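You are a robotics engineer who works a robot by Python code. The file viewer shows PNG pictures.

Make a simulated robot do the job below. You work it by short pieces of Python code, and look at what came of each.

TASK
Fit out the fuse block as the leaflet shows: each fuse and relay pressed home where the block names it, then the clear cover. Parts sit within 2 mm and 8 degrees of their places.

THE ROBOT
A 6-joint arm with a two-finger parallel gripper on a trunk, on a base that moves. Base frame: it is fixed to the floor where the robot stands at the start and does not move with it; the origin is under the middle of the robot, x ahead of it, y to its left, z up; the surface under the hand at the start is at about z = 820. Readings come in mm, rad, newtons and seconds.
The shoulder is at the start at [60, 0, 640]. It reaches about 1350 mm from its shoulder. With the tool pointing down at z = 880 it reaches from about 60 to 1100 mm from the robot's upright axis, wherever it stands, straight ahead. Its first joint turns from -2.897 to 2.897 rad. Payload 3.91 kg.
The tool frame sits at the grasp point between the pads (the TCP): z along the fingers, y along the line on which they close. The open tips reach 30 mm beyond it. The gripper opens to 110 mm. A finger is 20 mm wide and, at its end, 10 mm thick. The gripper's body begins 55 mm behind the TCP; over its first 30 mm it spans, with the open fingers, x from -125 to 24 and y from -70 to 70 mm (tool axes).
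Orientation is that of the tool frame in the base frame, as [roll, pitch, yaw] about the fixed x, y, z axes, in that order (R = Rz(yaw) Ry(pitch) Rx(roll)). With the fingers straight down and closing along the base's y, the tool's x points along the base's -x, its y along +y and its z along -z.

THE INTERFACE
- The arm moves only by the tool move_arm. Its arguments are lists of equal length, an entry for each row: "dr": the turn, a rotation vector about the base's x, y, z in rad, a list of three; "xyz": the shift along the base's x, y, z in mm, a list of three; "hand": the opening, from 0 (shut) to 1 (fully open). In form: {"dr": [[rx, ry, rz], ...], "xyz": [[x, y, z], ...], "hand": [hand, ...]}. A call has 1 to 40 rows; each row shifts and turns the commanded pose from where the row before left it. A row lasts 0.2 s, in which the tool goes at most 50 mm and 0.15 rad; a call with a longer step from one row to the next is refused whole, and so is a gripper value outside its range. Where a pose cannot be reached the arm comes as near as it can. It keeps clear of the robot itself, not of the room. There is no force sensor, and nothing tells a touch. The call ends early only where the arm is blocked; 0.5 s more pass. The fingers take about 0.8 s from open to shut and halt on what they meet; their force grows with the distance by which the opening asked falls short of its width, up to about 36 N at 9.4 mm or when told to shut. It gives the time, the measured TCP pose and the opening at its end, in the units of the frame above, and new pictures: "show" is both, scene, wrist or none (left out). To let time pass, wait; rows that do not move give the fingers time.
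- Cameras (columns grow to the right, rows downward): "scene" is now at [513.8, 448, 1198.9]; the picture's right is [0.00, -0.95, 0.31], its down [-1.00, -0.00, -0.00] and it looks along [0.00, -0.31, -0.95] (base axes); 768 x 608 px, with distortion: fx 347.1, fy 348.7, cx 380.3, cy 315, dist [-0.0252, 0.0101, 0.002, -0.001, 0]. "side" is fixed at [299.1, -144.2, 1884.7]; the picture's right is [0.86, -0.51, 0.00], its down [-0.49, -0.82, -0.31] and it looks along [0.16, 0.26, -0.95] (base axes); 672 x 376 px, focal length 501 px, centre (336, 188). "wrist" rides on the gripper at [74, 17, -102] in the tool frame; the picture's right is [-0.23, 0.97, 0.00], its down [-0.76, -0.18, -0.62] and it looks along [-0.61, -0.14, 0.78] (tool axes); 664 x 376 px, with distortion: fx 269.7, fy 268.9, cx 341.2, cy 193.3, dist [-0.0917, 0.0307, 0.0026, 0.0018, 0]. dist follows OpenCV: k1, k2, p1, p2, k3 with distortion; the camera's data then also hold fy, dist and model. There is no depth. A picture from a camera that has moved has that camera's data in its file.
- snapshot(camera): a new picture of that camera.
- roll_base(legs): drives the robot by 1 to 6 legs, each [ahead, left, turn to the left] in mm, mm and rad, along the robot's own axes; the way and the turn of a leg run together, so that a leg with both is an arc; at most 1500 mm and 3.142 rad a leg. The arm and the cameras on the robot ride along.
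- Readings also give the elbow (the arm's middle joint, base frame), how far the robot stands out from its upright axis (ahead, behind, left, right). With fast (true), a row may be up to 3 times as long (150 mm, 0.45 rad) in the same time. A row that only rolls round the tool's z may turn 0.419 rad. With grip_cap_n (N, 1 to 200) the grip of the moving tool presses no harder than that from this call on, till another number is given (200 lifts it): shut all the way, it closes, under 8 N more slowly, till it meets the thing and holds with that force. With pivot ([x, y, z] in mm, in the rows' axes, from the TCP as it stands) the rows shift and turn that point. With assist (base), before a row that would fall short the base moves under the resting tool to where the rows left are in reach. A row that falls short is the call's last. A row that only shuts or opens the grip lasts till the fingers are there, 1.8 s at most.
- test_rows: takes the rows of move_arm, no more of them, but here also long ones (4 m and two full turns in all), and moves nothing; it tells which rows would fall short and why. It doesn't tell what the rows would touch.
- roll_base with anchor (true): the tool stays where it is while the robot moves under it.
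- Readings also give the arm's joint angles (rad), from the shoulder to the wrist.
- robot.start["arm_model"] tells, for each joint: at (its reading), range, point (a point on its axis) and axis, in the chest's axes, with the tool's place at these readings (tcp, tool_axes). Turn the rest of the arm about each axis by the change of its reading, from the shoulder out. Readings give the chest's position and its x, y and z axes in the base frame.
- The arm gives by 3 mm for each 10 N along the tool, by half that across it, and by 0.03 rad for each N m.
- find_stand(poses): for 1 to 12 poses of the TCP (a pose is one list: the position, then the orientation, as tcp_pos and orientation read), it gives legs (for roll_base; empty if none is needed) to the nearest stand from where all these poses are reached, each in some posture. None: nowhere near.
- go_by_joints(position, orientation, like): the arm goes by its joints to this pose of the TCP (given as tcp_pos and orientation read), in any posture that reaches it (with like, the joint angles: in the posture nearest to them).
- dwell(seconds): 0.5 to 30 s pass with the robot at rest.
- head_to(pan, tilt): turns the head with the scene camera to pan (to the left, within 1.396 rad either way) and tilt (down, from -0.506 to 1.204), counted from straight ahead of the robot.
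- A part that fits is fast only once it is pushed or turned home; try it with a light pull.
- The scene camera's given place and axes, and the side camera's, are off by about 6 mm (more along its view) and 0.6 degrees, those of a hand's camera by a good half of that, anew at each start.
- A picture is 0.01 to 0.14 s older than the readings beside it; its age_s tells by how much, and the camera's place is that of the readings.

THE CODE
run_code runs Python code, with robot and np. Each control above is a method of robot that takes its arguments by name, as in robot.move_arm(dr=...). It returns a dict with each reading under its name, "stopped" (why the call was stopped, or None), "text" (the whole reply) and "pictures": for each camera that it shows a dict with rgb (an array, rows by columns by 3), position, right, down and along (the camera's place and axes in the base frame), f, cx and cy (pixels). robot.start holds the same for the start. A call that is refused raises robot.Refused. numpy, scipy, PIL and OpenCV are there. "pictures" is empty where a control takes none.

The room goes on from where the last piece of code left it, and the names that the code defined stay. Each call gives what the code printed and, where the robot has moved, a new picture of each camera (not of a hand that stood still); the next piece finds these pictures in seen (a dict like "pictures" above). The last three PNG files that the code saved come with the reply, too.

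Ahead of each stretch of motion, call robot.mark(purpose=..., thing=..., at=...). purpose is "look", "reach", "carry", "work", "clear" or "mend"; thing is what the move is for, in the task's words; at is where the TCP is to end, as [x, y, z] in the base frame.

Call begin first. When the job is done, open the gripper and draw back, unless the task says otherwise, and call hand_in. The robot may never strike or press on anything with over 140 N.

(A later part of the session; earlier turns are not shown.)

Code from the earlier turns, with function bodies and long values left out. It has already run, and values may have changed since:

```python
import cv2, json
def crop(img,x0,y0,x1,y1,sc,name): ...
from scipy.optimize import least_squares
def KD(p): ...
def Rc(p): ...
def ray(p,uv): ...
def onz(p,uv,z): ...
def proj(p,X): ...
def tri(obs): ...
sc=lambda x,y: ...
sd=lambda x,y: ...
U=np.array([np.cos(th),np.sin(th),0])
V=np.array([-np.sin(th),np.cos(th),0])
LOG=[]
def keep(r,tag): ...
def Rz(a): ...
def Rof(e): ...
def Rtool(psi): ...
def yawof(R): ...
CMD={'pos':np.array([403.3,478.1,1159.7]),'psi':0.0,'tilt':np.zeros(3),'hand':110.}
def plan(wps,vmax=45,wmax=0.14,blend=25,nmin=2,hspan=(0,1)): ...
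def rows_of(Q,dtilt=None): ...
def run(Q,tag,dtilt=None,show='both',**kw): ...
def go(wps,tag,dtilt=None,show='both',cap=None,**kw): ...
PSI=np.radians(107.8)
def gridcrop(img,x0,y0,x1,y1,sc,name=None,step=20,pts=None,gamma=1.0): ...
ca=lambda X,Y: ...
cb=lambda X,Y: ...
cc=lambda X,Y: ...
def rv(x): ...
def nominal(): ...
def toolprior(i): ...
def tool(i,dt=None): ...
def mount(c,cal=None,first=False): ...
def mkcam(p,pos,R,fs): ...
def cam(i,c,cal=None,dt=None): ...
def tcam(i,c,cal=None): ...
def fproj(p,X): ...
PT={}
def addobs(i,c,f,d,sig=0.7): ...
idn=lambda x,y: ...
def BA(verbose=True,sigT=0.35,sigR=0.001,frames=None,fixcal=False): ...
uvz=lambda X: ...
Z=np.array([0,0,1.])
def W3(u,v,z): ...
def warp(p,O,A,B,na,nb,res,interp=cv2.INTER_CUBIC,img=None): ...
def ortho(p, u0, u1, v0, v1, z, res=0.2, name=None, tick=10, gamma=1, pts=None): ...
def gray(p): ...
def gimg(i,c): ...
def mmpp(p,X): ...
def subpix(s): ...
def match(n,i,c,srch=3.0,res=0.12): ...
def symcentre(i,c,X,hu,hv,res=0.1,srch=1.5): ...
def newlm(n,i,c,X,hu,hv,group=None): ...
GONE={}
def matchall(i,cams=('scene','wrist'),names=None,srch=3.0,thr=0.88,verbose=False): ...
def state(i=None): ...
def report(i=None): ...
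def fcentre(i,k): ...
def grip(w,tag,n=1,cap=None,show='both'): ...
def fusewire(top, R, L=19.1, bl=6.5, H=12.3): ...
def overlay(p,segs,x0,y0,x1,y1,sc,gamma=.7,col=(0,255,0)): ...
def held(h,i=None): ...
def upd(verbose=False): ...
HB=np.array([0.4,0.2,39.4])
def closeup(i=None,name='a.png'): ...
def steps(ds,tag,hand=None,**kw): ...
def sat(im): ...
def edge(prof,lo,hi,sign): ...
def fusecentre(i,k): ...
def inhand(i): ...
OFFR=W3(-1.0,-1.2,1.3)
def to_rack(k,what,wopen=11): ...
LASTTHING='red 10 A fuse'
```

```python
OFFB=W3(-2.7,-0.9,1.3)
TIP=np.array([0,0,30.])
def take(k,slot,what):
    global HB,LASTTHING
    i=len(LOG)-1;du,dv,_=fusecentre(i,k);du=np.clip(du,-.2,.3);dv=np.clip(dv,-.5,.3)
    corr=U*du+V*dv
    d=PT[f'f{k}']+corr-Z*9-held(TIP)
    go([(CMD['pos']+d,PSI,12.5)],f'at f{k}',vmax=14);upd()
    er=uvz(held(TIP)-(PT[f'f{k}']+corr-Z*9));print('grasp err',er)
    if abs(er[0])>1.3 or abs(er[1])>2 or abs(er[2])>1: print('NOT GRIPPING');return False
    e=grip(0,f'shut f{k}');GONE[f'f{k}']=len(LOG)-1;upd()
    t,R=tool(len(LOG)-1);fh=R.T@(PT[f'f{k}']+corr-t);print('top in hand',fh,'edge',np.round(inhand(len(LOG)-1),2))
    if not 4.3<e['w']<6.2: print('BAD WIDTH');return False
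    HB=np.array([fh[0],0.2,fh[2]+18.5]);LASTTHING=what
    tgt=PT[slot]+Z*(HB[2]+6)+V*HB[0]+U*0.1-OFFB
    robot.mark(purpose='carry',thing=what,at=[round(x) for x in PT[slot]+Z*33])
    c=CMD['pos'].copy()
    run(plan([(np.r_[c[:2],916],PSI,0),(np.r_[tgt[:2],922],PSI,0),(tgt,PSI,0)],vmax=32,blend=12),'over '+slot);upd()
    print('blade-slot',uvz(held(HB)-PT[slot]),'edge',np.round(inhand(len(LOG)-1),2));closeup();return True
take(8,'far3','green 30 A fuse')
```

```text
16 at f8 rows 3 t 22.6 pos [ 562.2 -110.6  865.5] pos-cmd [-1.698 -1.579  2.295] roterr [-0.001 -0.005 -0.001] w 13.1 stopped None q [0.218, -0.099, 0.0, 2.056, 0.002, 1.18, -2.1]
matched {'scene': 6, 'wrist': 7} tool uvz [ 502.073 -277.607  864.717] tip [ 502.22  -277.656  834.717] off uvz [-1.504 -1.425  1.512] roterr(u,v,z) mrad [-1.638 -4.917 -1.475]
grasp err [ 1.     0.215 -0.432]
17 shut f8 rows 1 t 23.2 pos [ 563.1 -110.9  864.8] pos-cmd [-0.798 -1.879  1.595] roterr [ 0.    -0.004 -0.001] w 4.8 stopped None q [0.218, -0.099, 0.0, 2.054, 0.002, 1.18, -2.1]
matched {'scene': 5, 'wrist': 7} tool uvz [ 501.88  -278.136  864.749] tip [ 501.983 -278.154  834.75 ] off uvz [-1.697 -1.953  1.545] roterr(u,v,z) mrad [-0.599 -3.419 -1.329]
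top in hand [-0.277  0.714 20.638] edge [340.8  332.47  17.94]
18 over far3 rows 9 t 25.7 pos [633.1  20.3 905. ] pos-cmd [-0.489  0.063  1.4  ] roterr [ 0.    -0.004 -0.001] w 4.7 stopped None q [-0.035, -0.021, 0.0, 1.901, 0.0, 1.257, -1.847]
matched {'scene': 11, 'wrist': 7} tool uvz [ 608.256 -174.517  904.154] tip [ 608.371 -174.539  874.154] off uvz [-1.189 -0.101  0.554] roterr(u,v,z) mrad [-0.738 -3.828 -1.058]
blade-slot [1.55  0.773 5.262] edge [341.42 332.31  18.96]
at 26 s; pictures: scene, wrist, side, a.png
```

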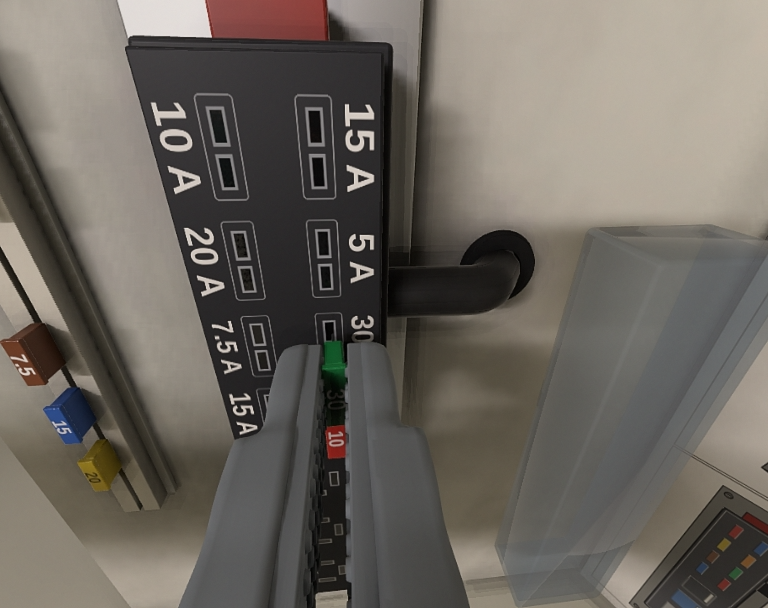

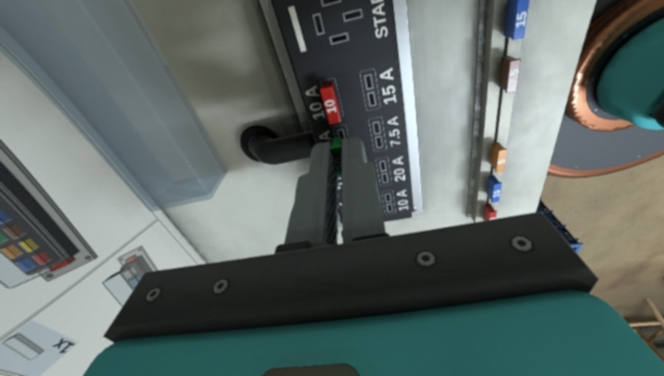

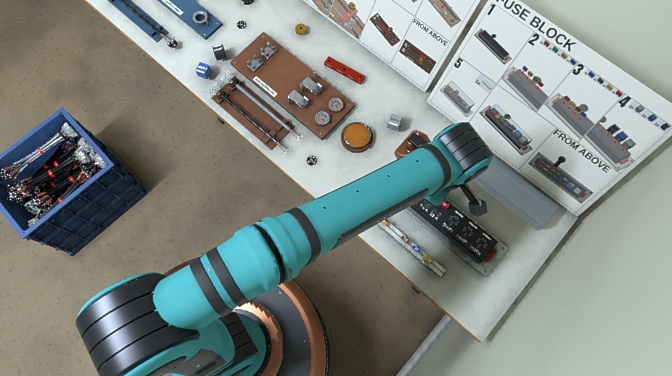

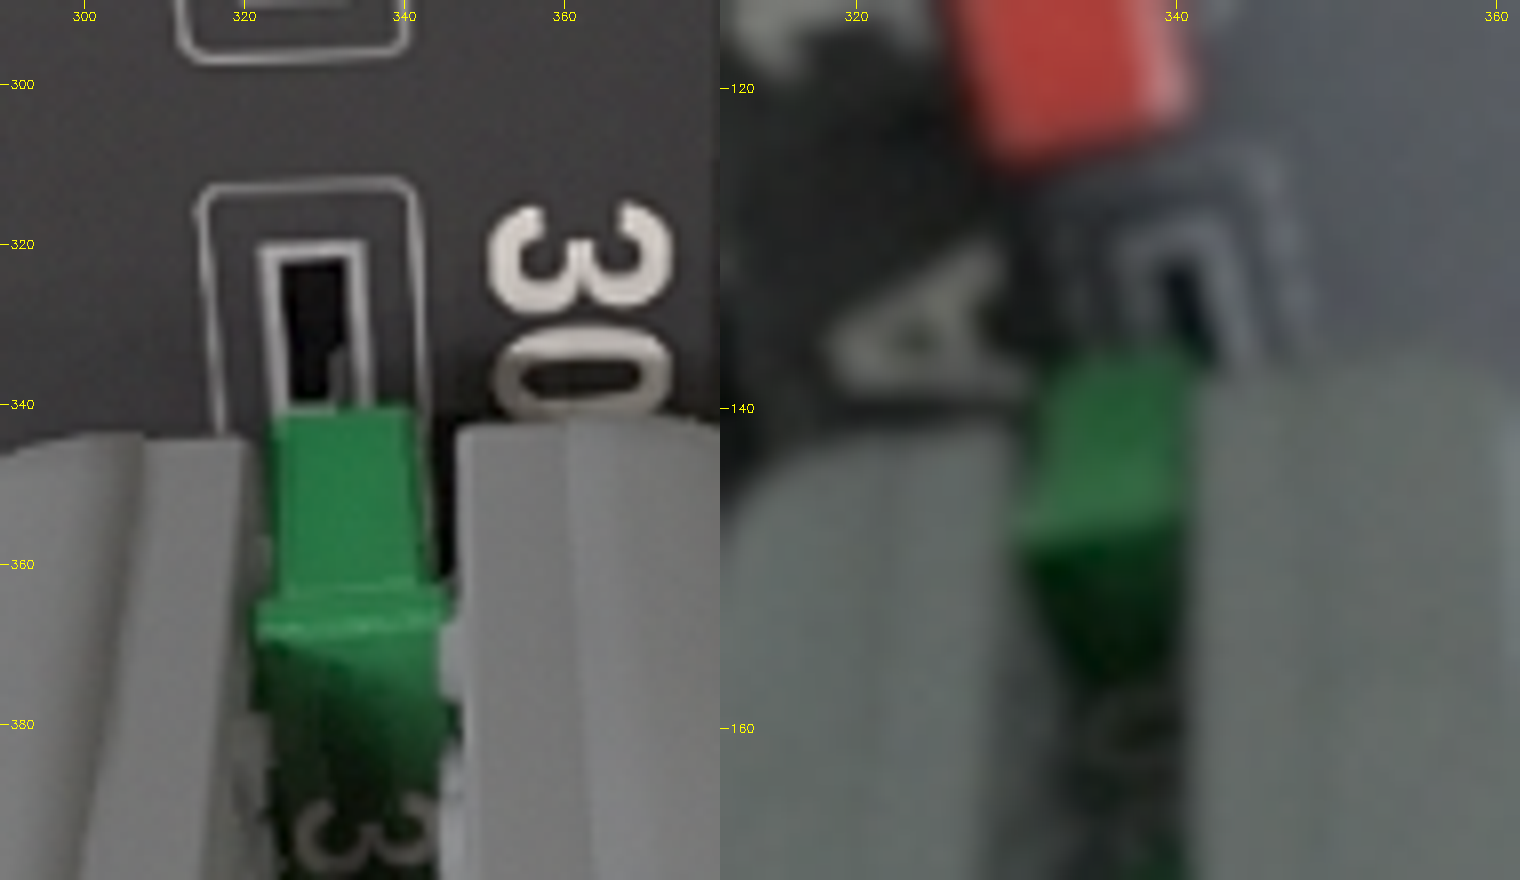

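```python
def chroma(im):
    f=im.astype(np.float32);return f-f.mean(-1,keepdims=True)
def halfcross(pr,t,a0,a1,b0,b1):
    lo=pr[(t>=a0)&(t<=a1)].mean();hi=pr[(t>=b0)&(t<=b1)].mean();m=(lo+hi)/2
    s=(pr-m)*np.sign(hi-lo);sg=1 if b0>a0 else -1
    idx=[j for j in range(len(t)-1) if min(a0,b0)<=t[j]<=max(a1,b1) and s[j]*sg<0<=s[j+1]*sg]
    if not idx: return np.nan
    j=idx[-1] if sg>0 else idx[0];return t[j]+(t[j+1]-t[j])*s[j]/(s[j]-s[j+1])
def edges(i):
    s=chroma(LOG[i]['pics']['scene']['rgb']);col=s[348:356,328:338].reshape(-1,3).mean(0);a=s@col/(col@col)
    t=np.arange(a.shape[0]);rb=halfcross(np.c_[a[:,326:330],a[:,336:340]].mean(1),t,331,335,345,348)
    t=np.arange(a.shape[1]);pc=a[344:352].mean(0);c0=halfcross(pc,t,316,319,327,330);c1=halfcross(pc,t,347,350,335,338)
    w=chroma(LOG[i]['pics']['wrist']['rgb']);col=w[140:144,334:338].reshape(-1,3).mean(0)-w[150:156,346:352].reshape(-1,3).mean(0);a=w@col/(col@col)
    t=np.arange(a.shape[0]);rw=halfcross(a[:,334:338].mean(1),t,130,132,140,142)
    g=gimg(i,'wrist');rt=halfcross(g[:,333:338].mean(1),t,151,153,144,146)
    return np.array([rb,(c0+c1)/2,rw,rt])
def edgemodel(h):
    a=fproj(tcam(7,'scene'),h+[-9,0,12])[0];b=fproj(tcam(7,'wrist'),h+[9,0,12])[0];c=fproj(tcam(7,'wrist'),h+[9.5,0,0])[0]
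    return np.array([a[1],a[0],b[1],c[1]])
H1=np.array([0.3,0.2,20.94]);E1=np.mean([edges(j) for j in(7,8,9)],0)
def inhand3(i,zprior):
    E=edges(i)
    f=lambda h:np.nan_to_num(np.r_[((edgemodel(h)-edgemodel(H1))-(E-E1))/[.3,.3,.35,.35],(h[2]-zprior)/0.2])
    return least_squares(f,H1).x,E
for j in(6,7,8,9,10,11,12): print(j,*inhand3(j,20.94))
for j in(17,18): print(j,*inhand3(j,20.6))
```

```text
6 [ 0.265  0.238 20.773] [340.333 333.133 137.515 147.441]
7 [ 0.332  0.143 20.941] [340.072 333.537 136.754 147.465]
8 [ 0.297  0.228 20.952] [339.947 333.21  136.787 147.447]
9 [ 0.271  0.229 20.927] [339.931 333.196 136.868 147.537]
10 [ 0.226  0.246 20.846] [340.011 333.108 137.175 147.641]
11 [ 0.241  0.28  20.837] [340.084 332.981 136.939 147.814]
12 [ 0.217  0.282 20.798] [340.116 332.959 137.153 147.816]
17 [ 0.189  0.433 20.381] [340.98  332.329 137.926 147.903]
18 [ 0.251  0.344 20.517] [340.792 332.707 137.293 147.924]
at 26 s; pictures: none, as the robot has not moved
```

```python
def bl(slot): return uvz(held(HB)-PT[slot])
def seat(slot):
    global HB
    i=len(LOG)-1;h,E=inhand3(i,HB[2]-18.5);HB=h+[0,0,18.5];print('in hand',h,E)
    if abs(h[1]-0.25)>0.6 or abs(h[0])>2.5 or np.isnan(E[:2]).any(): print('ODD GRIP');return False
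    er=bl(slot)
    go([(CMD['pos']+W3(-er[0],-er[1],2.3-er[2]),PSI,0)],'align '+slot,vmax=10);upd()
    er=bl(slot);print('aligned',er);freez=state()[2][2]
    robot.mark(purpose='work',thing=LASTTHING,at=[round(x) for x in PT[slot]+Z*33])
    if abs(er[0])>1.5 or abs(er[1])>1.5: print('FAR OFF');closeup();return False
    rest=er[2]+6.3+11.3
    if abs(er[0])>0.45 or abs(er[1])>0.3:
        steps([(-er[0],-er[1],-0.3),(0,0,-0.7),(0,0,-(er[2]-0.5))],'enter '+slot);upd();rest-=er[2]+0.5
        er=bl(slot);print('entered',er)
        if abs(er[0])>0.7 or abs(er[1])>0.55: print('OFF AT MOUTH');closeup();return False
        prof=np.array([2,3,3.5,3.5,3,2.]);ds=[(0,0,-x) for x in prof/prof.sum()*rest]
    else:
        prof=np.array([1.5,2,3,3.5,3.5,3.5,2.]);ds=[(0,0,-x) for x in prof/prof.sum()*rest];ds[0]=(-er[0]*.7,-er[1]*.7,ds[0][2])
    steps(ds,'press '+slot);GONE[slot]=i;upd()
    h,E=inhand3(len(LOG)-1,HB[2]-18.5);er=uvz(held(h+[0,0,18.5])-PT[slot]);give=state()[2][2]-freez
    print('pressed',er,'give',give,'in hand',h);closeup()
    if er[2]>-5.9: print('NOT HOME');return False
    steps([(0,0,give*.55),(0,0,give*.45)],'unload '+slot,show='none');return True
ok=seat('far3')
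```

```text
in hand [ 0.255  0.344 20.53 ] [340.792 332.707 137.293 147.924]
19 align far3 rows 2 t 26.5 pos [630.2  18.1 901.6] pos-cmd [-2.125 -1.477  1.07 ] roterr [ 0.    -0.004 -0.001] w 4.7 stopped None q [-0.033, -0.023, 0.0, 1.906, 0.0, 1.251, -1.848]
matched {'scene': 10, 'wrist': 8} tool uvz [ 606.684 -175.045  901.696] tip [ 606.803 -175.07   871.697] off uvz [-1.355 -0.387  1.167] roterr(u,v,z) mrad [-0.828 -3.97  -1.103]
aligned [-0.156 -0.268  2.903]
20 press far3 rows 7 t 28.0 pos [631.7  18.8 893.3] pos-cmd [-0.671 -0.989 13.273] roterr [ 0.005 -0.008  0.   ] w 4.7 stopped None q [-0.03, -0.017, 0.0, 1.922, 0.005, 1.229, -1.852]
matched {'scene': 8, 'wrist': 8} tool uvz [ 606.254 -174.923  892.362] tip [ 606.525 -174.87   862.363] off uvz [-1.895 -0.452 12.335] roterr(u,v,z) mrad [ 1.785 -9.04  -0.714]
pressed [-0.189 -0.367 -6.672] give 11.168578369772149 in hand [ 0.581  0.126 20.765]
21 unload far3 rows 2 t 28.8 pos [631.9  18.7 893.4] pos-cmd [-0.471 -1.089  2.204] roterr [ 0.007 -0.002  0.002] w 4.7 stopped None q [-0.03, -0.019, 0.0, 1.92, 0.005, 1.236, -1.854]
at 29 s; pictures: scene, wrist, side, a.png
```

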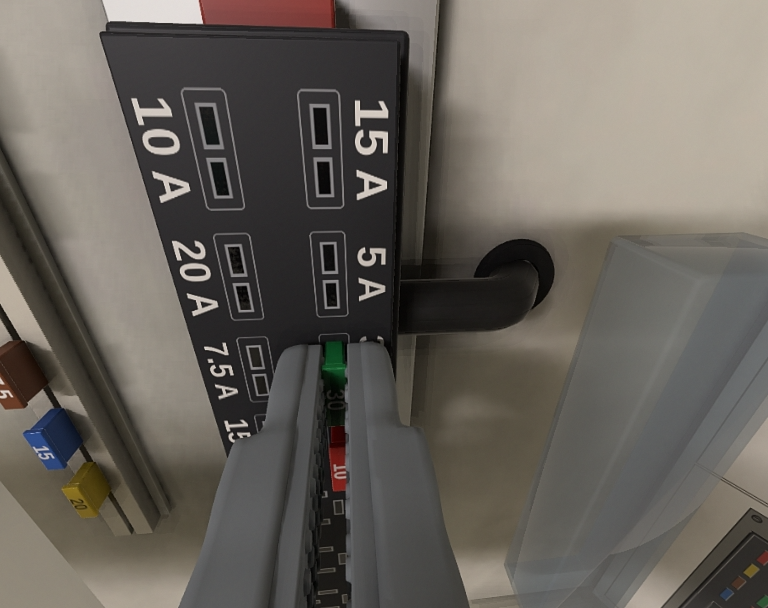

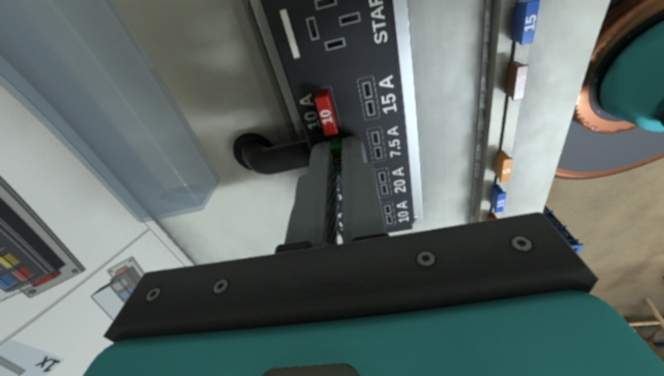

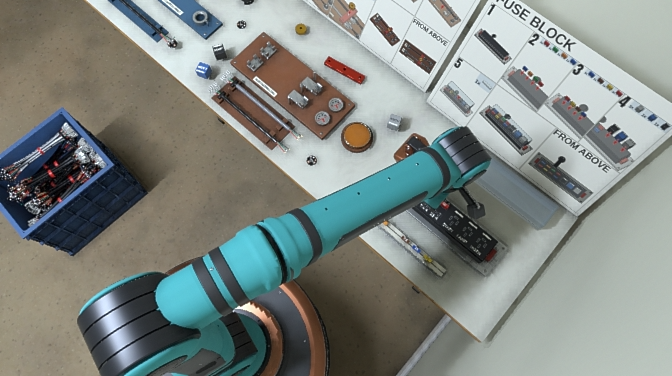

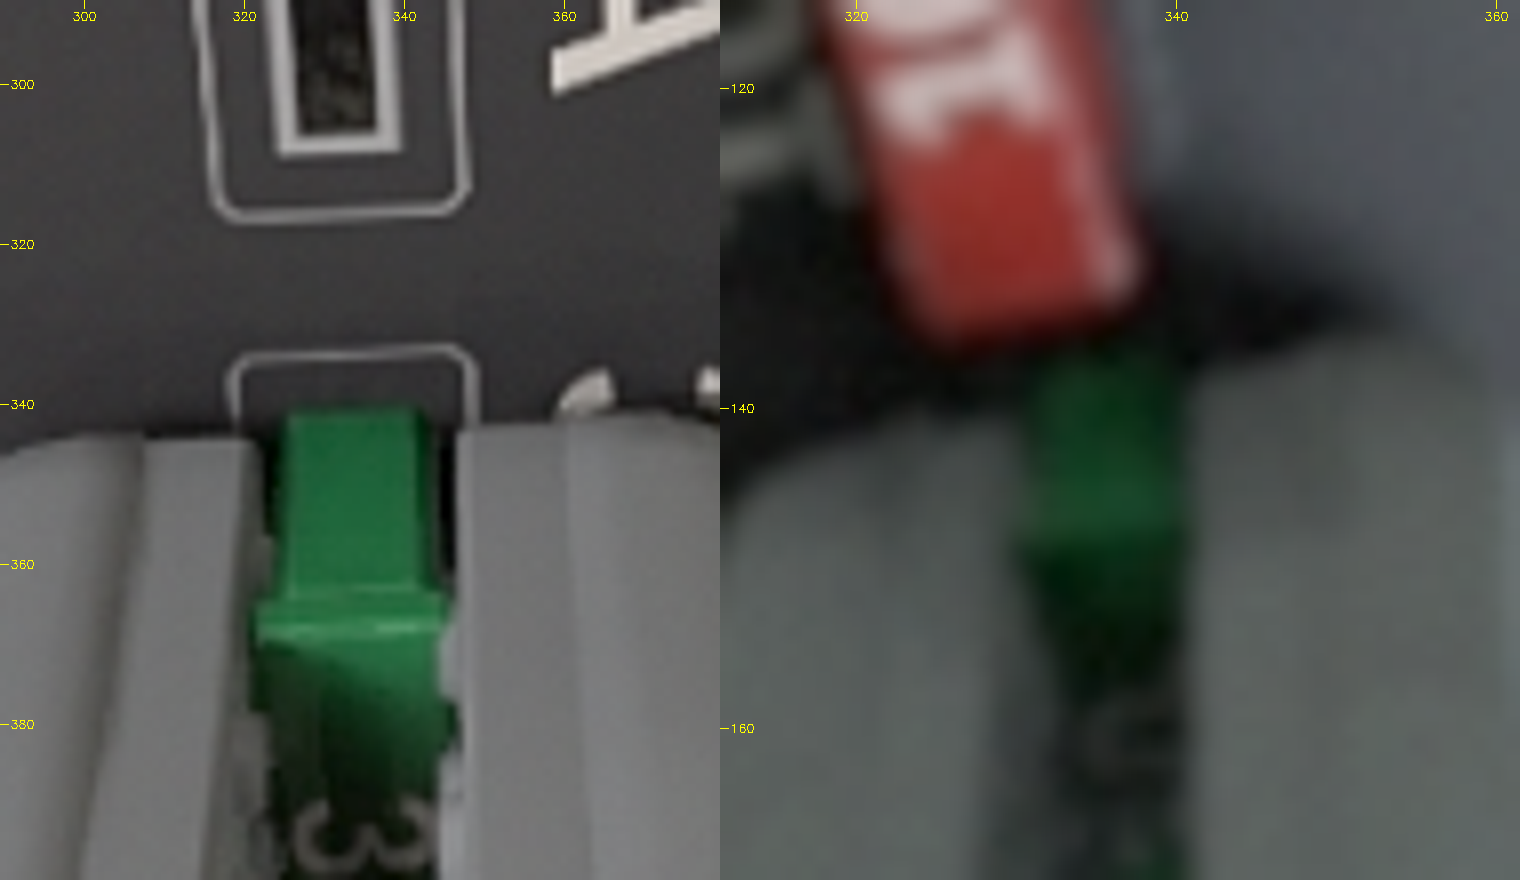

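```python
import time;t0=time.time()
OFFR=W3(-1.5,-1.4,1.5);OFFB=W3(-1.8,-0.5,1.0)
to_rack(3,'orange 5 A fuse')
ok=take(3,'far2','orange 5 A fuse') and seat('far2')
print(ok, time.time()-t0)
```

```text
22 open rows 1 t 29.3 pos [630.8  16.8 894.1] pos-cmd [-1.571 -2.989  2.904] roterr [-0.002 -0.006 -0.001] w 11.0 stopped None q [-0.031, -0.021, 0.0, 1.92, -0.002, 1.234, -1.848]
23 hover f3 rows 8 t 31.4 pos [515.5  33.3 878.9] pos-cmd [-1.624  0.036  1.304] roterr [ 0.005 -0.006  0.001] w 15.9 stopped None q [-0.07, -0.206, 0.0, 2.129, 0.003, 1.211, -1.813]
matched {'scene': 13, 'wrist': 11} tool uvz [ 500.404 -127.047  877.877] tip [ 500.595 -126.985  847.878] off uvz [-2.134 -0.636  0.281] roterr(u,v,z) mrad [ 2.078 -6.385 -0.723]
tip-fuse [-0.489  0.777  3.69 ] centre corr [0.06 0.18 5.8 ]
24 at f3 rows 2 t 32.3 pos [516.1  30.8 867. ] pos-cmd [-1.73  -2.058  2.095] roterr [ 0.003 -0.005  0.   ] w 12.7 stopped None q [-0.066, -0.199, 0.0, 2.143, 0.003, 1.189, -1.817]
matched {'scene': 8, 'wrist': 10} tool uvz [ 501.311 -128.518  866.33 ] tip [ 501.484 -128.457  836.331] off uvz [-1.774 -1.505  1.425] roterr(u,v,z) mrad [ 2.03  -5.77  -0.803]
grasp err [ 0.348 -0.836  1.089]
NOT GRIPPING
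False 19.078173398971558
at 32 s; pictures: scene, wrist, side
```

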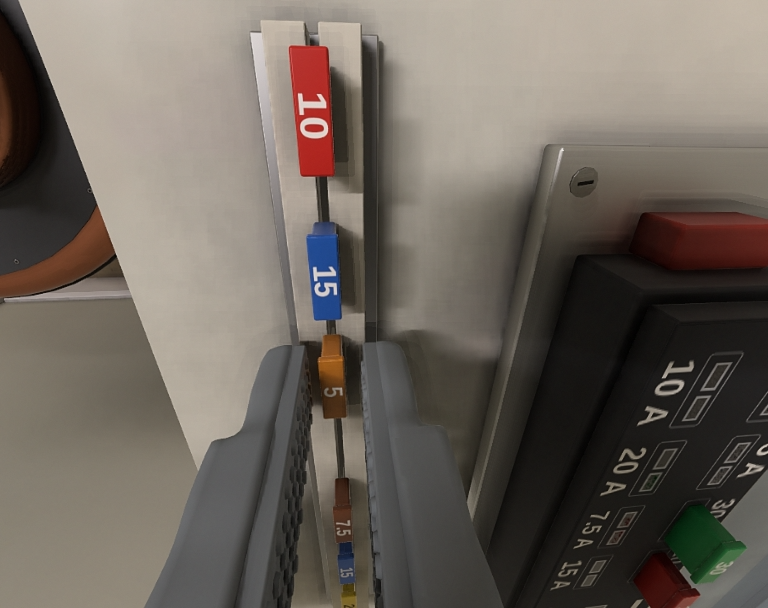

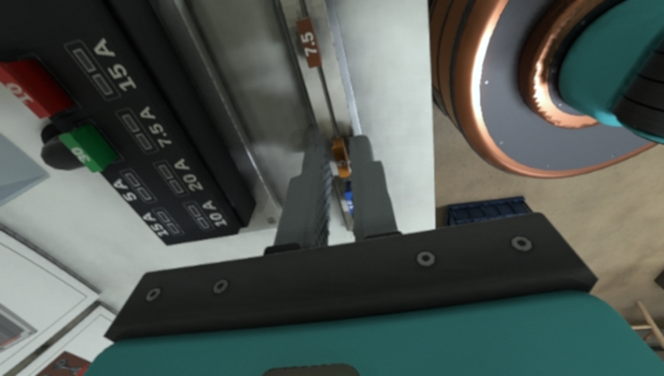

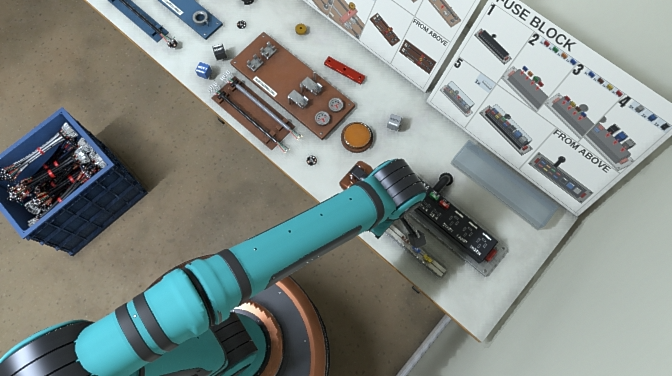

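```python
def take2(k,slot,what):
    global HB,LASTTHING
    corr=U*0.08-V*0.1
    e=grip(0,f'shut f{k}');GONE[f'f{k}']=len(LOG)-1;upd()
    t,R=tool(len(LOG)-1);fh=R.T@(PT[f'f{k}']+corr-t);h,E=inhand3(len(LOG)-1,fh[2]);print('top in hand',fh,h,E)
    if not 4.3<e['w']<6.2: print('BAD WIDTH');return False
    HB=np.array([h[0],0.25,fh[2]+18.5]);LASTTHING=what
    tgt=PT[slot]+Z*(HB[2]+6)+V*HB[0]+U*0.1-OFFB
    robot.mark(purpose='carry',thing=what,at=[round(x) for x in PT[slot]+Z*33])
    c=CMD['pos'].copy()
    run(plan([(np.r_[c[:2],916],PSI,0),(np.r_[tgt[:2],922],PSI,0),(tgt,PSI,0)],vmax=32,blend=12),'over '+slot);upd()
    print('blade-slot',bl(slot));return True
def take(k,slot,what):
    X=PT[f'f{k}']+U*0.2+V*0.1-Z*9
    go([(X+Z*30-U*0.12-OFFR,PSI,12.5)],f'at f{k}',vmax=8);upd()
    er=uvz(held(TIP)-X);print('grasp err',er)
    if abs(er[0])>1.3 or abs(er[1])>1.2 or abs(er[2])>1: print('NOT GRIPPING');return False
    return take2(k,slot,what)
def edges(i):
    s=chroma(LOG[i]['pics']['scene']['rgb']);col=s[350:357,328:338].reshape(-1,3).mean(0);a=s@col/(col@col)
    t=np.arange(a.shape[0]);rb=halfcross(np.c_[a[:,326:330],a[:,336:340]].mean(1),t,329,332,347,350)
    t=np.arange(a.shape[1]);r0=344 if np.isnan(rb) else int(round(rb))+4;pc=a[r0:r0+8].mean(0);c0=halfcross(pc,t,316,319,327,330);c1=halfcross(pc,t,347,350,335,338)
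    w=chroma(LOG[i]['pics']['wrist']['rgb']);col=w[140:144,334:338].reshape(-1,3).mean(0)-w[150:156,346:352].reshape(-1,3).mean(0);a=w@col/(col@col)
    t=np.arange(a.shape[0]);rw=halfcross(a[:,334:338].mean(1),t,130,132,140,142)
    g=gimg(i,'wrist');rt=halfcross(g[:,333:338].mean(1),t,151,153,144,146)
    return np.array([rb,(c0+c1)/2,rw,rt])
E1=np.mean([edges(j) for j in(7,8,9)],0);print(E1)
steps([(-0.2,0.8,-1.1)],'at f3 b',show='none')
ok=take2(3,'far2','orange 5 A fuse') and seat('far2')
print(ok)
```

```text
[339.988 333.314 136.803 147.483]
25 at f3 b rows 1 t 32.9 pos [516.2  32.4 865.1] pos-cmd [-1.195 -1.158  1.295] roterr [ 0.003 -0.005  0.   ] w 12.7 stopped None q [-0.068, -0.199, 0.0, 2.145, 0.003, 1.187, -1.815]
26 shut f3 rows 1 t 33.4 pos [516.2  32.2 865. ] pos-cmd [-1.195 -1.358  1.195] roterr [ 0.003 -0.005  0.   ] w 5.0 stopped None q [-0.068, -0.199, 0.0, 2.145, 0.003, 1.189, -1.815]
matched {'scene': 6, 'wrist': 11} tool uvz [ 501.005 -127.882  865.19 ] tip [ 501.151 -127.823  835.19 ] off uvz [-1.881 -1.669  1.384] roterr(u,v,z) mrad [ 1.958 -4.886 -0.706]
top in hand [ 0.042 -0.056 20.933] [ 0.029  0.056 20.768] [339.572 333.774 137.906 147.96 ]
27 over far2 rows 8 t 35.5 pos [623.   44.6 906. ] pos-cmd [-1.518 -1.037  1.65 ] roterr [ 0.003 -0.005  0.   ] w 5.0 stopped None q [-0.077, -0.035, 0.0, 1.911, 0.003, 1.258, -1.806]
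matched {'scene': 7, 'wrist': 7} tool uvz [ 606.849 -148.878  906.096] tip [ 607.    -148.826  876.096] off uvz [-1.724 -1.418  1.746] roterr(u,v,z) mrad [ 1.719 -5.04  -0.358]
blade-slot [ 0.111 -0.86   6.757]
in hand [ 0.065  0.043 20.988] [339.087 333.873 137.055 147.937]
28 align far2 rows 2 t 36.3 pos [623.6  43.6 902.2] pos-cmd [-0.341 -2.792  2.253] roterr [ 0.003 -0.005  0.   ] w 5.0 stopped None q [-0.077, -0.033, 0.0, 1.918, 0.003, 1.25, -1.805]
matched {'scene': 7, 'wrist': 7} tool uvz [ 606.904 -148.245  901.894] tip [ 607.059 -148.199  871.894] off uvz [-1.35  -1.681  1.947] roterr(u,v,z) mrad [ 1.521 -5.175 -0.682]
aligned [ 0.36  -0.256  2.494]
29 press far2 rows 7 t 37.8 pos [622.9  44.9 893.1] pos-cmd [-0.746 -1.586 13.247] roterr [ 0.004 -0.009  0.   ] w 5.0 stopped None q [-0.079, -0.03, 0.0, 1.934, 0.003, 1.229, -1.805]
matched {'scene': 6, 'wrist': 7} tool uvz [ 606.188 -147.443  892.894] tip [ 606.487 -147.411  862.895] off uvz [-1.814 -1.058 13.041] roterr(u,v,z) mrad [ 1.085 -9.946 -0.335]
pressed [-0.263  0.485 -6.523] give 11.093681097940134 in hand [ 0.12   0.128 20.996]
30 unload far2 rows 2 t 38.6 pos [623.1  45.  893.2] pos-cmd [-0.546 -1.486  2.254] roterr [-0.002 -0.004 -0.002] w 5.0 stopped None q [-0.08, -0.031, 0.0, 1.932, 0.0, 1.234, -1.801]
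True
at 39 s; pictures: scene, wrist, side, a.png
```

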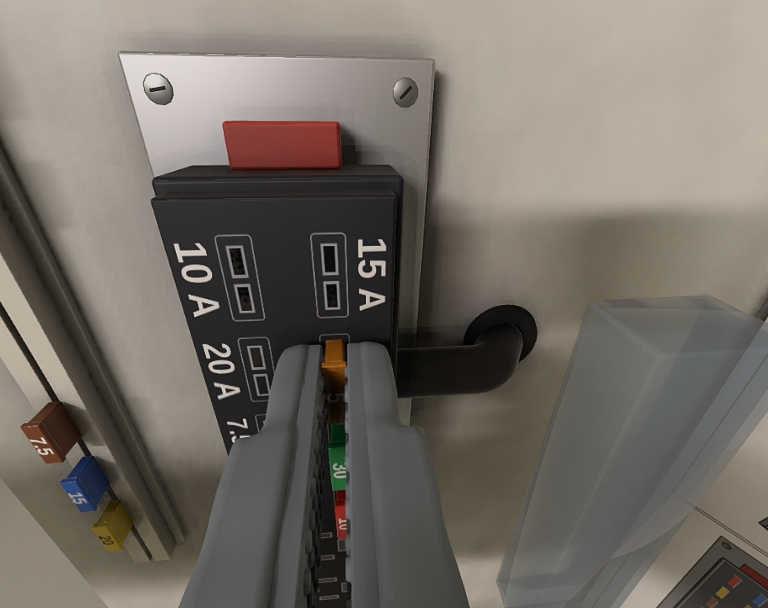

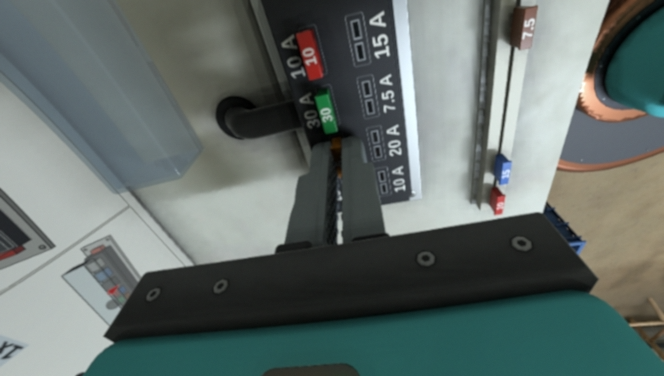

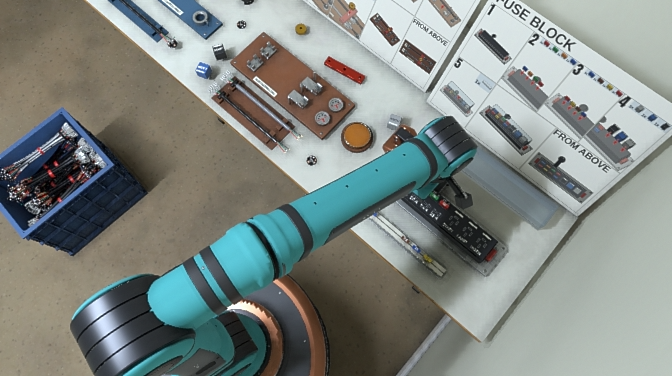

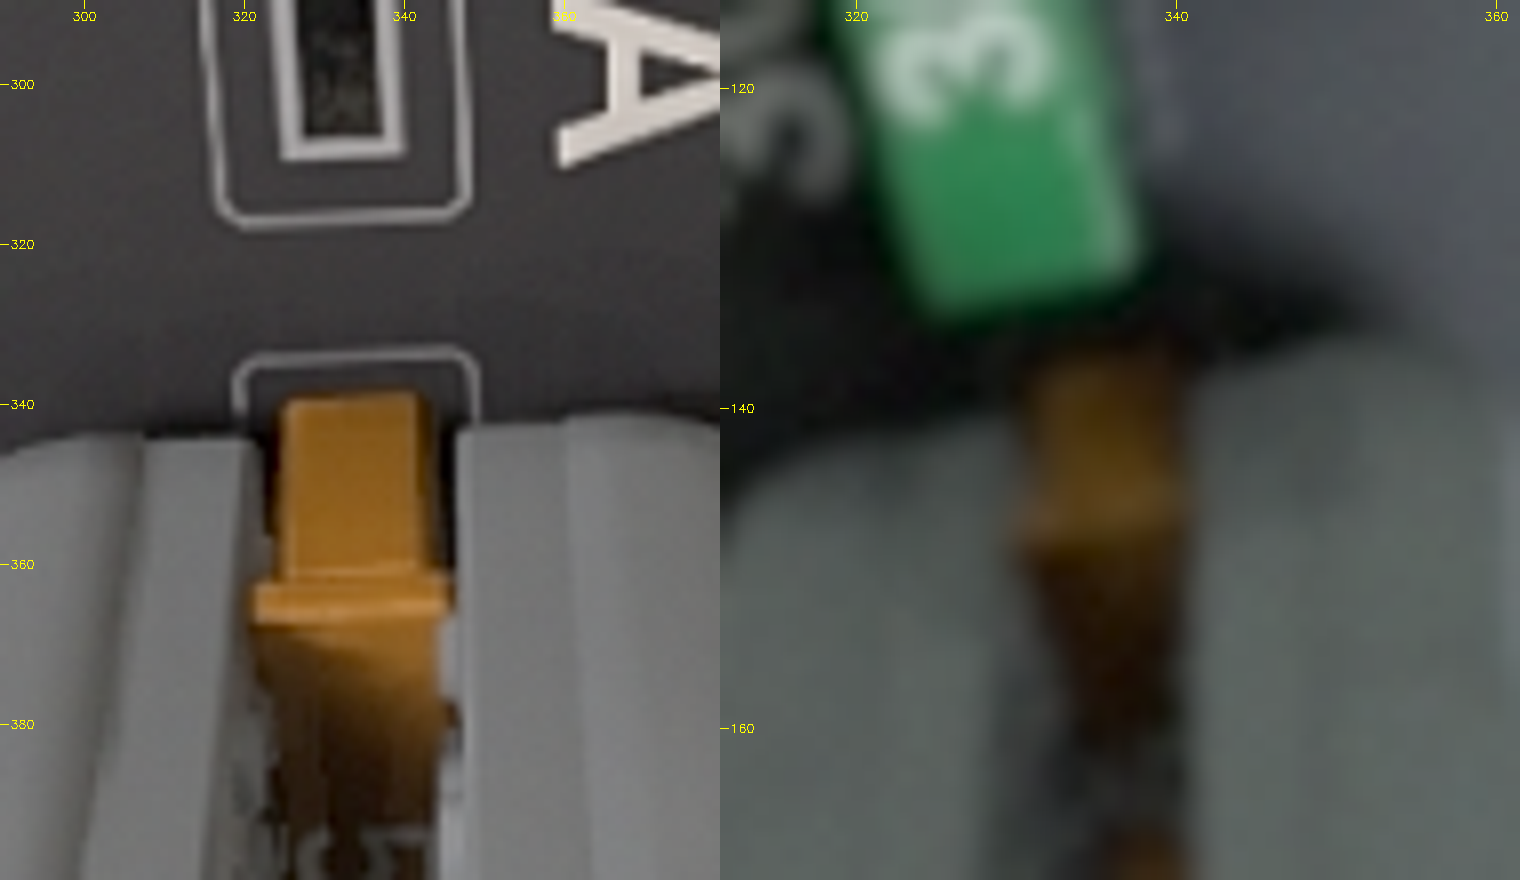

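```python
for n in('screwA','screwB'):
    X,q=symcentre(29,'scene',PT[n],4,4);newlm(n+'2',29,'scene',X,4.5,4.5);print(n,uvz(X),uvz(PT[n]),q)
newlm('Lfar1a',29,'scene',PT['Lfar1']+V*4,4.3,6,'block');newlm('Lnear1a',29,'scene',PT['Lnear1']+V*4,4.3,6,'block')
for j in(3,4,5,23,24,27,28): matchall(j,names=['screwA2','screwB2','Lfar1a','Lnear1a'],thr=.85)
BA(verbose=False)
def upd(verbose=False):
    i=len(LOG)-1;c=matchall(i,thr=.83);BA(verbose=verbose);t,R,off,er=state();print('   matched',c,'tool',uvz(t).round(2),'off',uvz(off).round(2),'rot',(uvz(er)*1000).round(1))
def with_tail(Q,tail):
    out=[q for q in Q]
    for d,h in tail:
        q=out[-1].copy();q[:3]+=d
        if h is not None: q[4]=h
        out.append(q)
    return np.array(out)
def plan_soft(wps,tail,**kw):
    """path whose last stretch comes straight down in the shrinking steps of tail, without a halt before it"""
    Q=plan(wps,**kw);h=sum(tail);end=Q[-1]
    j=len(Q)-1
    while Q[j-1][2]<end[2]+h+2 and np.linalg.norm(Q[j-1][:2]-end[:2])<3: j-=1
    out=list(Q[:j]);q=end.copy();q[2]+=h
    if np.linalg.norm(q[:3]-out[-1][:3])>1: out.append(q.copy())
    for d in tail:
        q=q.copy();q[2]-=d;out.append(q)
    return np.array(out)
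def fetch(k,slot,what,wopen=11):
    robot.mark(purpose='clear',thing=LASTTHING,at=[round(x) for x in CMD['pos']+Z*20])
    grip(wopen,'open',show='none')
    X=PT[f'f{k}']+U*0.2+V*0.1-Z*9;tgt=X+Z*30-U*0.12-OFFR
    robot.mark(purpose='reach',thing=what,at=[round(x) for x in X+Z*30])
    c=CMD['pos'].copy()
    Q=plan_soft([(np.r_[c[:2],916],PSI,wopen),(np.r_[tgt[:2],914],PSI,14),(tgt,PSI,14)],[7,3.5,1.5],vmax=32,blend=12)
    assert np.linalg.norm(np.diff(Q[:,:3],axis=0),axis=1).max()<50
    run(Q,f'at f{k}');upd()
    er=uvz(held(TIP)-X);print('grasp err',er)
    if abs(er[0])>1.0 or abs(er[1])>1.2 or abs(er[2])>0.9:
        if np.abs(er).max()>3: print('NOT GRIPPING');return False
        steps([-er],'trim',show='none')
    return take2(k,slot,what)
def take2(k,slot,what):
    global HB,LASTTHING
    corr=U*0.08-V*0.1
    e=grip(0,f'shut f{k}');GONE[f'f{k}']=len(LOG)-1;upd()
    t,R=tool(len(LOG)-1);fh=R.T@(PT[f'f{k}']+corr-t);h,E=inhand3(len(LOG)-1,fh[2]);print('top in hand',fh,h,E)
    if not 4.3<e['w']<6.2: print('BAD WIDTH');return False
    HB=np.array([h[0],0.2,fh[2]+18.5]);LASTTHING=what
    tgt=PT[slot]+Z*(HB[2]+3.3)+V*HB[0]-OFFB
    robot.mark(purpose='carry',thing=what,at=[round(x) for x in PT[slot]+Z*33])
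    c=CMD['pos'].copy()
    Q=plan_soft([(np.r_[c[:2],916],PSI,0),(np.r_[tgt[:2],922],PSI,0),(tgt,PSI,0)],[4,1.5],vmax=32,blend=12)
    run(Q,'over '+slot);upd();return True
def seat(slot):
    global HB
    i=len(LOG)-1;h,E=inhand3(i,HB[2]-18.5);HB=h+[0,0,18.5];print('in hand',h,E)
    if abs(h[1]-0.25)>0.6 or abs(h[0])>2.5 or np.isnan(E[:2]).any(): print('ODD GRIP');closeup();return False
    er=bl(slot);print('over',er);freez=state()[2][2]
    robot.mark(purpose='work',thing=LASTTHING,at=[round(x) for x in PT[slot]+Z*33])
    for it in range(2):
        if abs(er[0])<=0.45 and abs(er[1])<=0.35: break
        if abs(er[0])>2.5 or abs(er[1])>2.5 or er[2]<1.2: print('FAR OFF');closeup();return False
        dz=min(0,(2.1 if it==0 else 1.5)-er[2])
        steps([(-er[0]*.7,-er[1]*.7,dz*.5),(-er[0]*.3,-er[1]*.3,dz*.5)],'align '+slot);upd();er=bl(slot);print('aligned',er);freez=state()[2][2]
    if abs(er[0])>0.65 or abs(er[1])>0.5: print('OFF AT MOUTH');closeup();return False
    rest=er[2]+6.3+11.3
    prof=np.array([1.2,2,3,3.5,3.5,3.5,2.]);ds=[(0,0,-x) for x in prof/prof.sum()*rest];ds[0]=(-er[0]*.6,-er[1]*.6,ds[0][2])
    steps(ds,'press '+slot);GONE[slot]=i;upd()
    h,E=inhand3(len(LOG)-1,HB[2]-18.5);er=uvz(held(h+[0,0,18.5])-PT[slot]);give=state()[2][2]-freez
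    print('pressed',er,'give',round(give,1),'in hand',h);closeup()
    if er[2]>-5.9: print('NOT HOME');return False
    steps([(0,0,give*.55),(0,0,give*.45)],'unload '+slot,show='none');return True
OFFR=W3(-1.7,-1.5,1.4);OFFB=W3(-1.5,-1.0,1.5)
ok=fetch(2,'far1','blue 15 A fuse') and seat('far1');print(ok)
```

```text
screwA [629.184 -81.756 827.733] [628.161 -80.913 827.733] 0.6169327
screwB [564.338 -82.387 827.731] [564.116 -80.916 827.731] 0.6178799
31 open rows 1 t 39.1 pos [622.3  45.7 891.6] pos-cmd [-1.346 -0.786  0.654] roterr [-0.004 -0.005 -0.002] w 10.9 stopped None q [-0.082, -0.031, 0.0, 1.934, 0.0, 1.234, -1.799]
32 at f2 rows 10 t 41.6 pos [506.3  60.7 864.2] pos-cmd [-1.953 -1.264  0.348] roterr [-0.003 -0.008  0.   ] w 13.2 stopped None q [-0.136, -0.209, 0.0, 2.157, -0.002, 1.187, -1.745]
   matched {'scene': 7, 'wrist': 12} tool [500.7  -97.48 864.77] off [-2.17 -1.11  0.92] rot [-3.4 -5.5 -0.7]
grasp err [-0.421  0.29  -0.484]
33 shut f2 rows 1 t 42.1 pos [506.2  60.5 864.1] pos-cmd [-2.053 -1.464  0.248] roterr [-0.003 -0.008  0.   ] w 5.1 stopped None q [-0.134, -0.209, 0.0, 2.157, -0.002, 1.189, -1.745]
   matched {'scene': 5, 'wrist': 12} tool [500.56 -97.64 864.69] off [-2.31 -1.27  0.84] rot [-3.4 -4.7 -0.7]
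top in hand [ 0.37  -0.5   20.445] [ 0.006  0.064 20.411] [340.175 333.719 138.165 148.199]
34 over far1 rows 10 t 44.5 pos [614.3  70.3 903.1] pos-cmd [-1.487 -1.376  2.526] roterr [-0.003 -0.008  0.   ] w 5.1 stopped None q [-0.126, -0.044, 0.0, 1.927, -0.002, 1.25, -1.754]
   matched {'scene': 9, 'wrist': 8} tool [ 606.56 -121.1   902.62] off [-1.66 -1.1   2.05] rot [-3.8 -5.6 -0.6]
in hand [ 0.087  0.042 20.589] [339.942 333.851 137.404 148.091]
over [-0.002 -0.338  3.691]
35 press far1 rows 7 t 46.1 pos [613.1  70.7 893.3] pos-cmd [-2.627 -1.169 14.017] roterr [-0.001 -0.01   0.   ] w 5.1 stopped None q [-0.127, -0.04, 0.0, 1.944, -0.002, 1.227, -1.754]
   matched {'scene': 8, 'wrist': 8} tool [ 606.16 -120.23  892.53] off [-2.06 -0.44 13.25] rot [-4.  -9.6 -0.4]
pressed [-0.326  0.076 -6.849] give 11.2 in hand [ 0.524  0.133 21.042]
36 unload far1 rows 2 t 46.8 pos [613.3  70.7 893.3] pos-cmd [-2.427 -1.169  2.813] roterr [-0.002 -0.004  0.   ] w 5.1 stopped None q [-0.127, -0.04, 0.0, 1.943, -0.002, 1.234, -1.754]
True
at 47 s; pictures: scene, wrist, side, a.png
```

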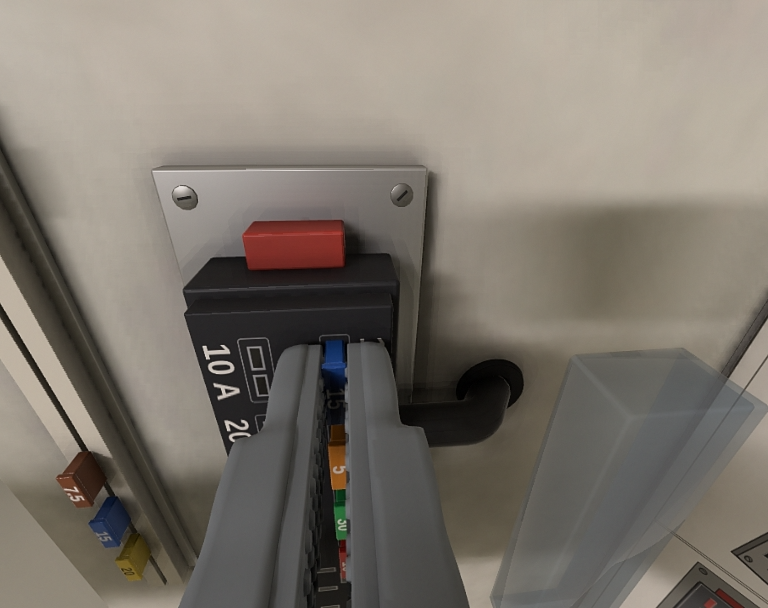

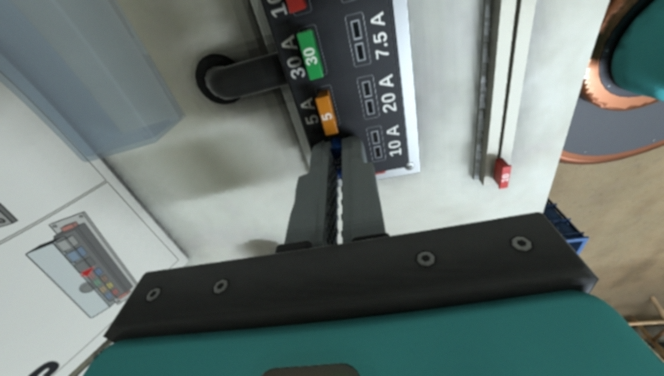

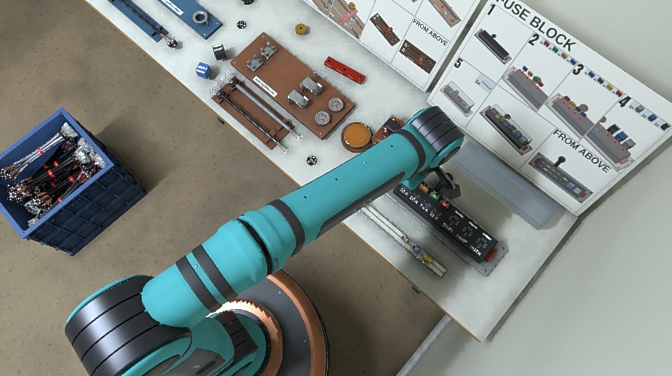

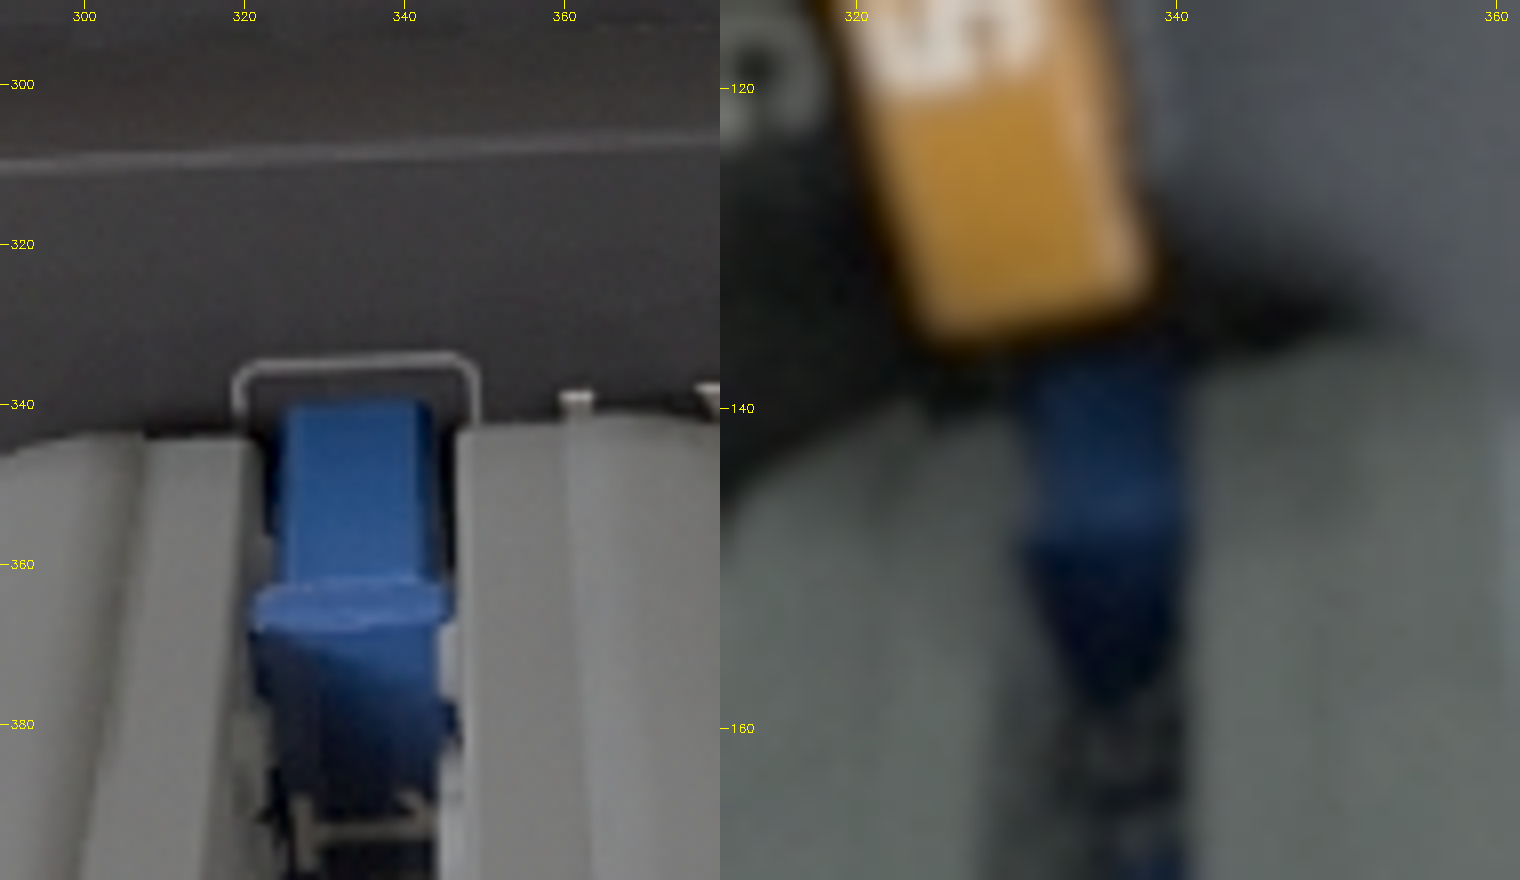

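```python
p=tcam(35,'scene')
def onx(p,uv,x):
    d=ray(p,uv);o=p['position'];return o+d*((x-o[0])/d[:,0])[:,None]
g=gimg(35,'scene')
for y in(350,360,380,400,420):
    print(y,(g[y,380:410]).round().astype(int)[::2])
print(onx(p,[(386,350),(391,362),(395,385),(399,420),(424,430)],-7))
print(onx(p,[(280,352),(272,370),(266,400),(262,430),(234,442)],-7))
```

```text
350 [75 72 65 76  2  6 14 14 35 62 62 62 57 58 58]
360 [78 78 76 69 69 55 13 11 37 58 56 58 52 51 52]
380 [85 84 82 81 77 71 67 74 31 44 44 44 40 40 42]
400 [88 86 83 82 80 78 73 67 71 31 23 25 24 22 20]
420 [80 79 78 76 72 69 68 69 67 70 48  7  9  8  8]
[[ -7.    -13.702  29.471]
 [ -7.    -14.399  24.266]
 [ -7.    -14.286  15.68 ]
 [ -7.    -13.727   5.131]
 [ -7.    -18.27    2.156]]
[[-7.    13.817 30.634]
 [-7.    14.585 23.312]
 [-7.    14.083 13.048]
 [-7.    13.293  4.704]
 [-7.    17.948  2.179]]
at 47 s; pictures: none, as the robot has not moved
```

```python
OFFR=W3(-1.6,-1.4,1.3);OFFB=W3(-1.9,-0.8,1.5)
ok=fetch(6,'near4','blue 15 A fuse') and seat('near4');print(ok)
```

```text
37 open rows 1 t 47.3 pos [613.2  70.6 893. ] pos-cmd [-2.527 -1.269  2.513] roterr [-0.002 -0.002  0.   ] w 10.9 stopped None q [-0.127, -0.04, 0.0, 1.943, -0.002, 1.234, -1.754]
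38 at f6 rows 11 t 49.9 pos [543.7 -54.4 865.8] pos-cmd [-1.119 -2.426  1.871] roterr [-0.001 -0.008  0.001] w 14.0 stopped None q [0.112, -0.15, 0.0, 2.101, -0.002, 1.18, -1.993]
   matched {'scene': 10, 'wrist': 7} tool [ 500.74 -217.81  865.84] off [-2.11 -1.77  1.92] rot [-4.3 -6.8  0.5]
grasp err [-0.427 -0.503  0.616]
39 shut f6 rows 1 t 50.5 pos [542.7 -53.4 865.9] pos-cmd [-2.119 -1.426  1.971] roterr [-0.001 -0.008  0.001] w 5.1 stopped None q [0.11, -0.15, 0.0, 2.101, -0.002, 1.182, -1.993]
   matched {'scene': 7, 'wrist': 7} tool [ 500.44 -217.05  865.7 ] off [-2.41 -1.02  1.77] rot [-4.  -6.4  0.5]
top in hand [ 0.468 -0.654 21.464] [ 0.267  0.144 21.355] [339.08  333.549 136.852 147.045]
40 over near4 rows 9 t 52.8 pos [620.2 -14.  904.5] pos-cmd [-0.81  -2.213  2.793] roterr [-0.001 -0.006  0.001] w 5.1 stopped None q [0.023, -0.044, 0.0, 1.923, -0.002, 1.251, -1.904]
   matched {'scene': 9, 'wrist': 4} tool [ 586.57 -202.09  904.02] off [-1.11 -1.03  2.31] rot [-3.8 -6.1  0.3]
in hand [ 0.364  0.123 21.553] [338.845 333.685 136.075 146.844]
over [ 0.94  -0.47   4.037]
41 align near4 rows 2 t 53.5 pos [619.  -14.5 903.1] pos-cmd [-0.971 -2.873  3.33 ] roterr [-0.001 -0.008  0.   ] w 5.1 stopped None q [0.023, -0.045, 0.0, 1.93, -0.002, 1.246, -1.906]
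   matched {'scene': 7, 'wrist': 3} tool [ 584.76 -201.69  901.86] off [-1.97 -1.1   2.09] rot [-3.5 -7.5  0.5]
aligned [-0.806 -0.054  1.882]
42 align near4 rows 2 t 53.9 pos [619.1 -14.5 903. ] pos-cmd [-1.622 -3.171  3.612] roterr [-0.002 -0.004  0.002] w 5.1 stopped None q [0.023, -0.044, 0.0, 1.93, -0.002, 1.248, -1.906]
   matched {'scene': 8, 'wrist': 3} tool [ 584.94 -201.68  901.7 ] off [-2.6  -1.15  2.31] rot [-3.4 -4.9  0.7]
aligned [-0.732 -0.024  1.723]
OFF AT MOUTH
False
at 54 s; pictures: scene, wrist, side, a.png
```

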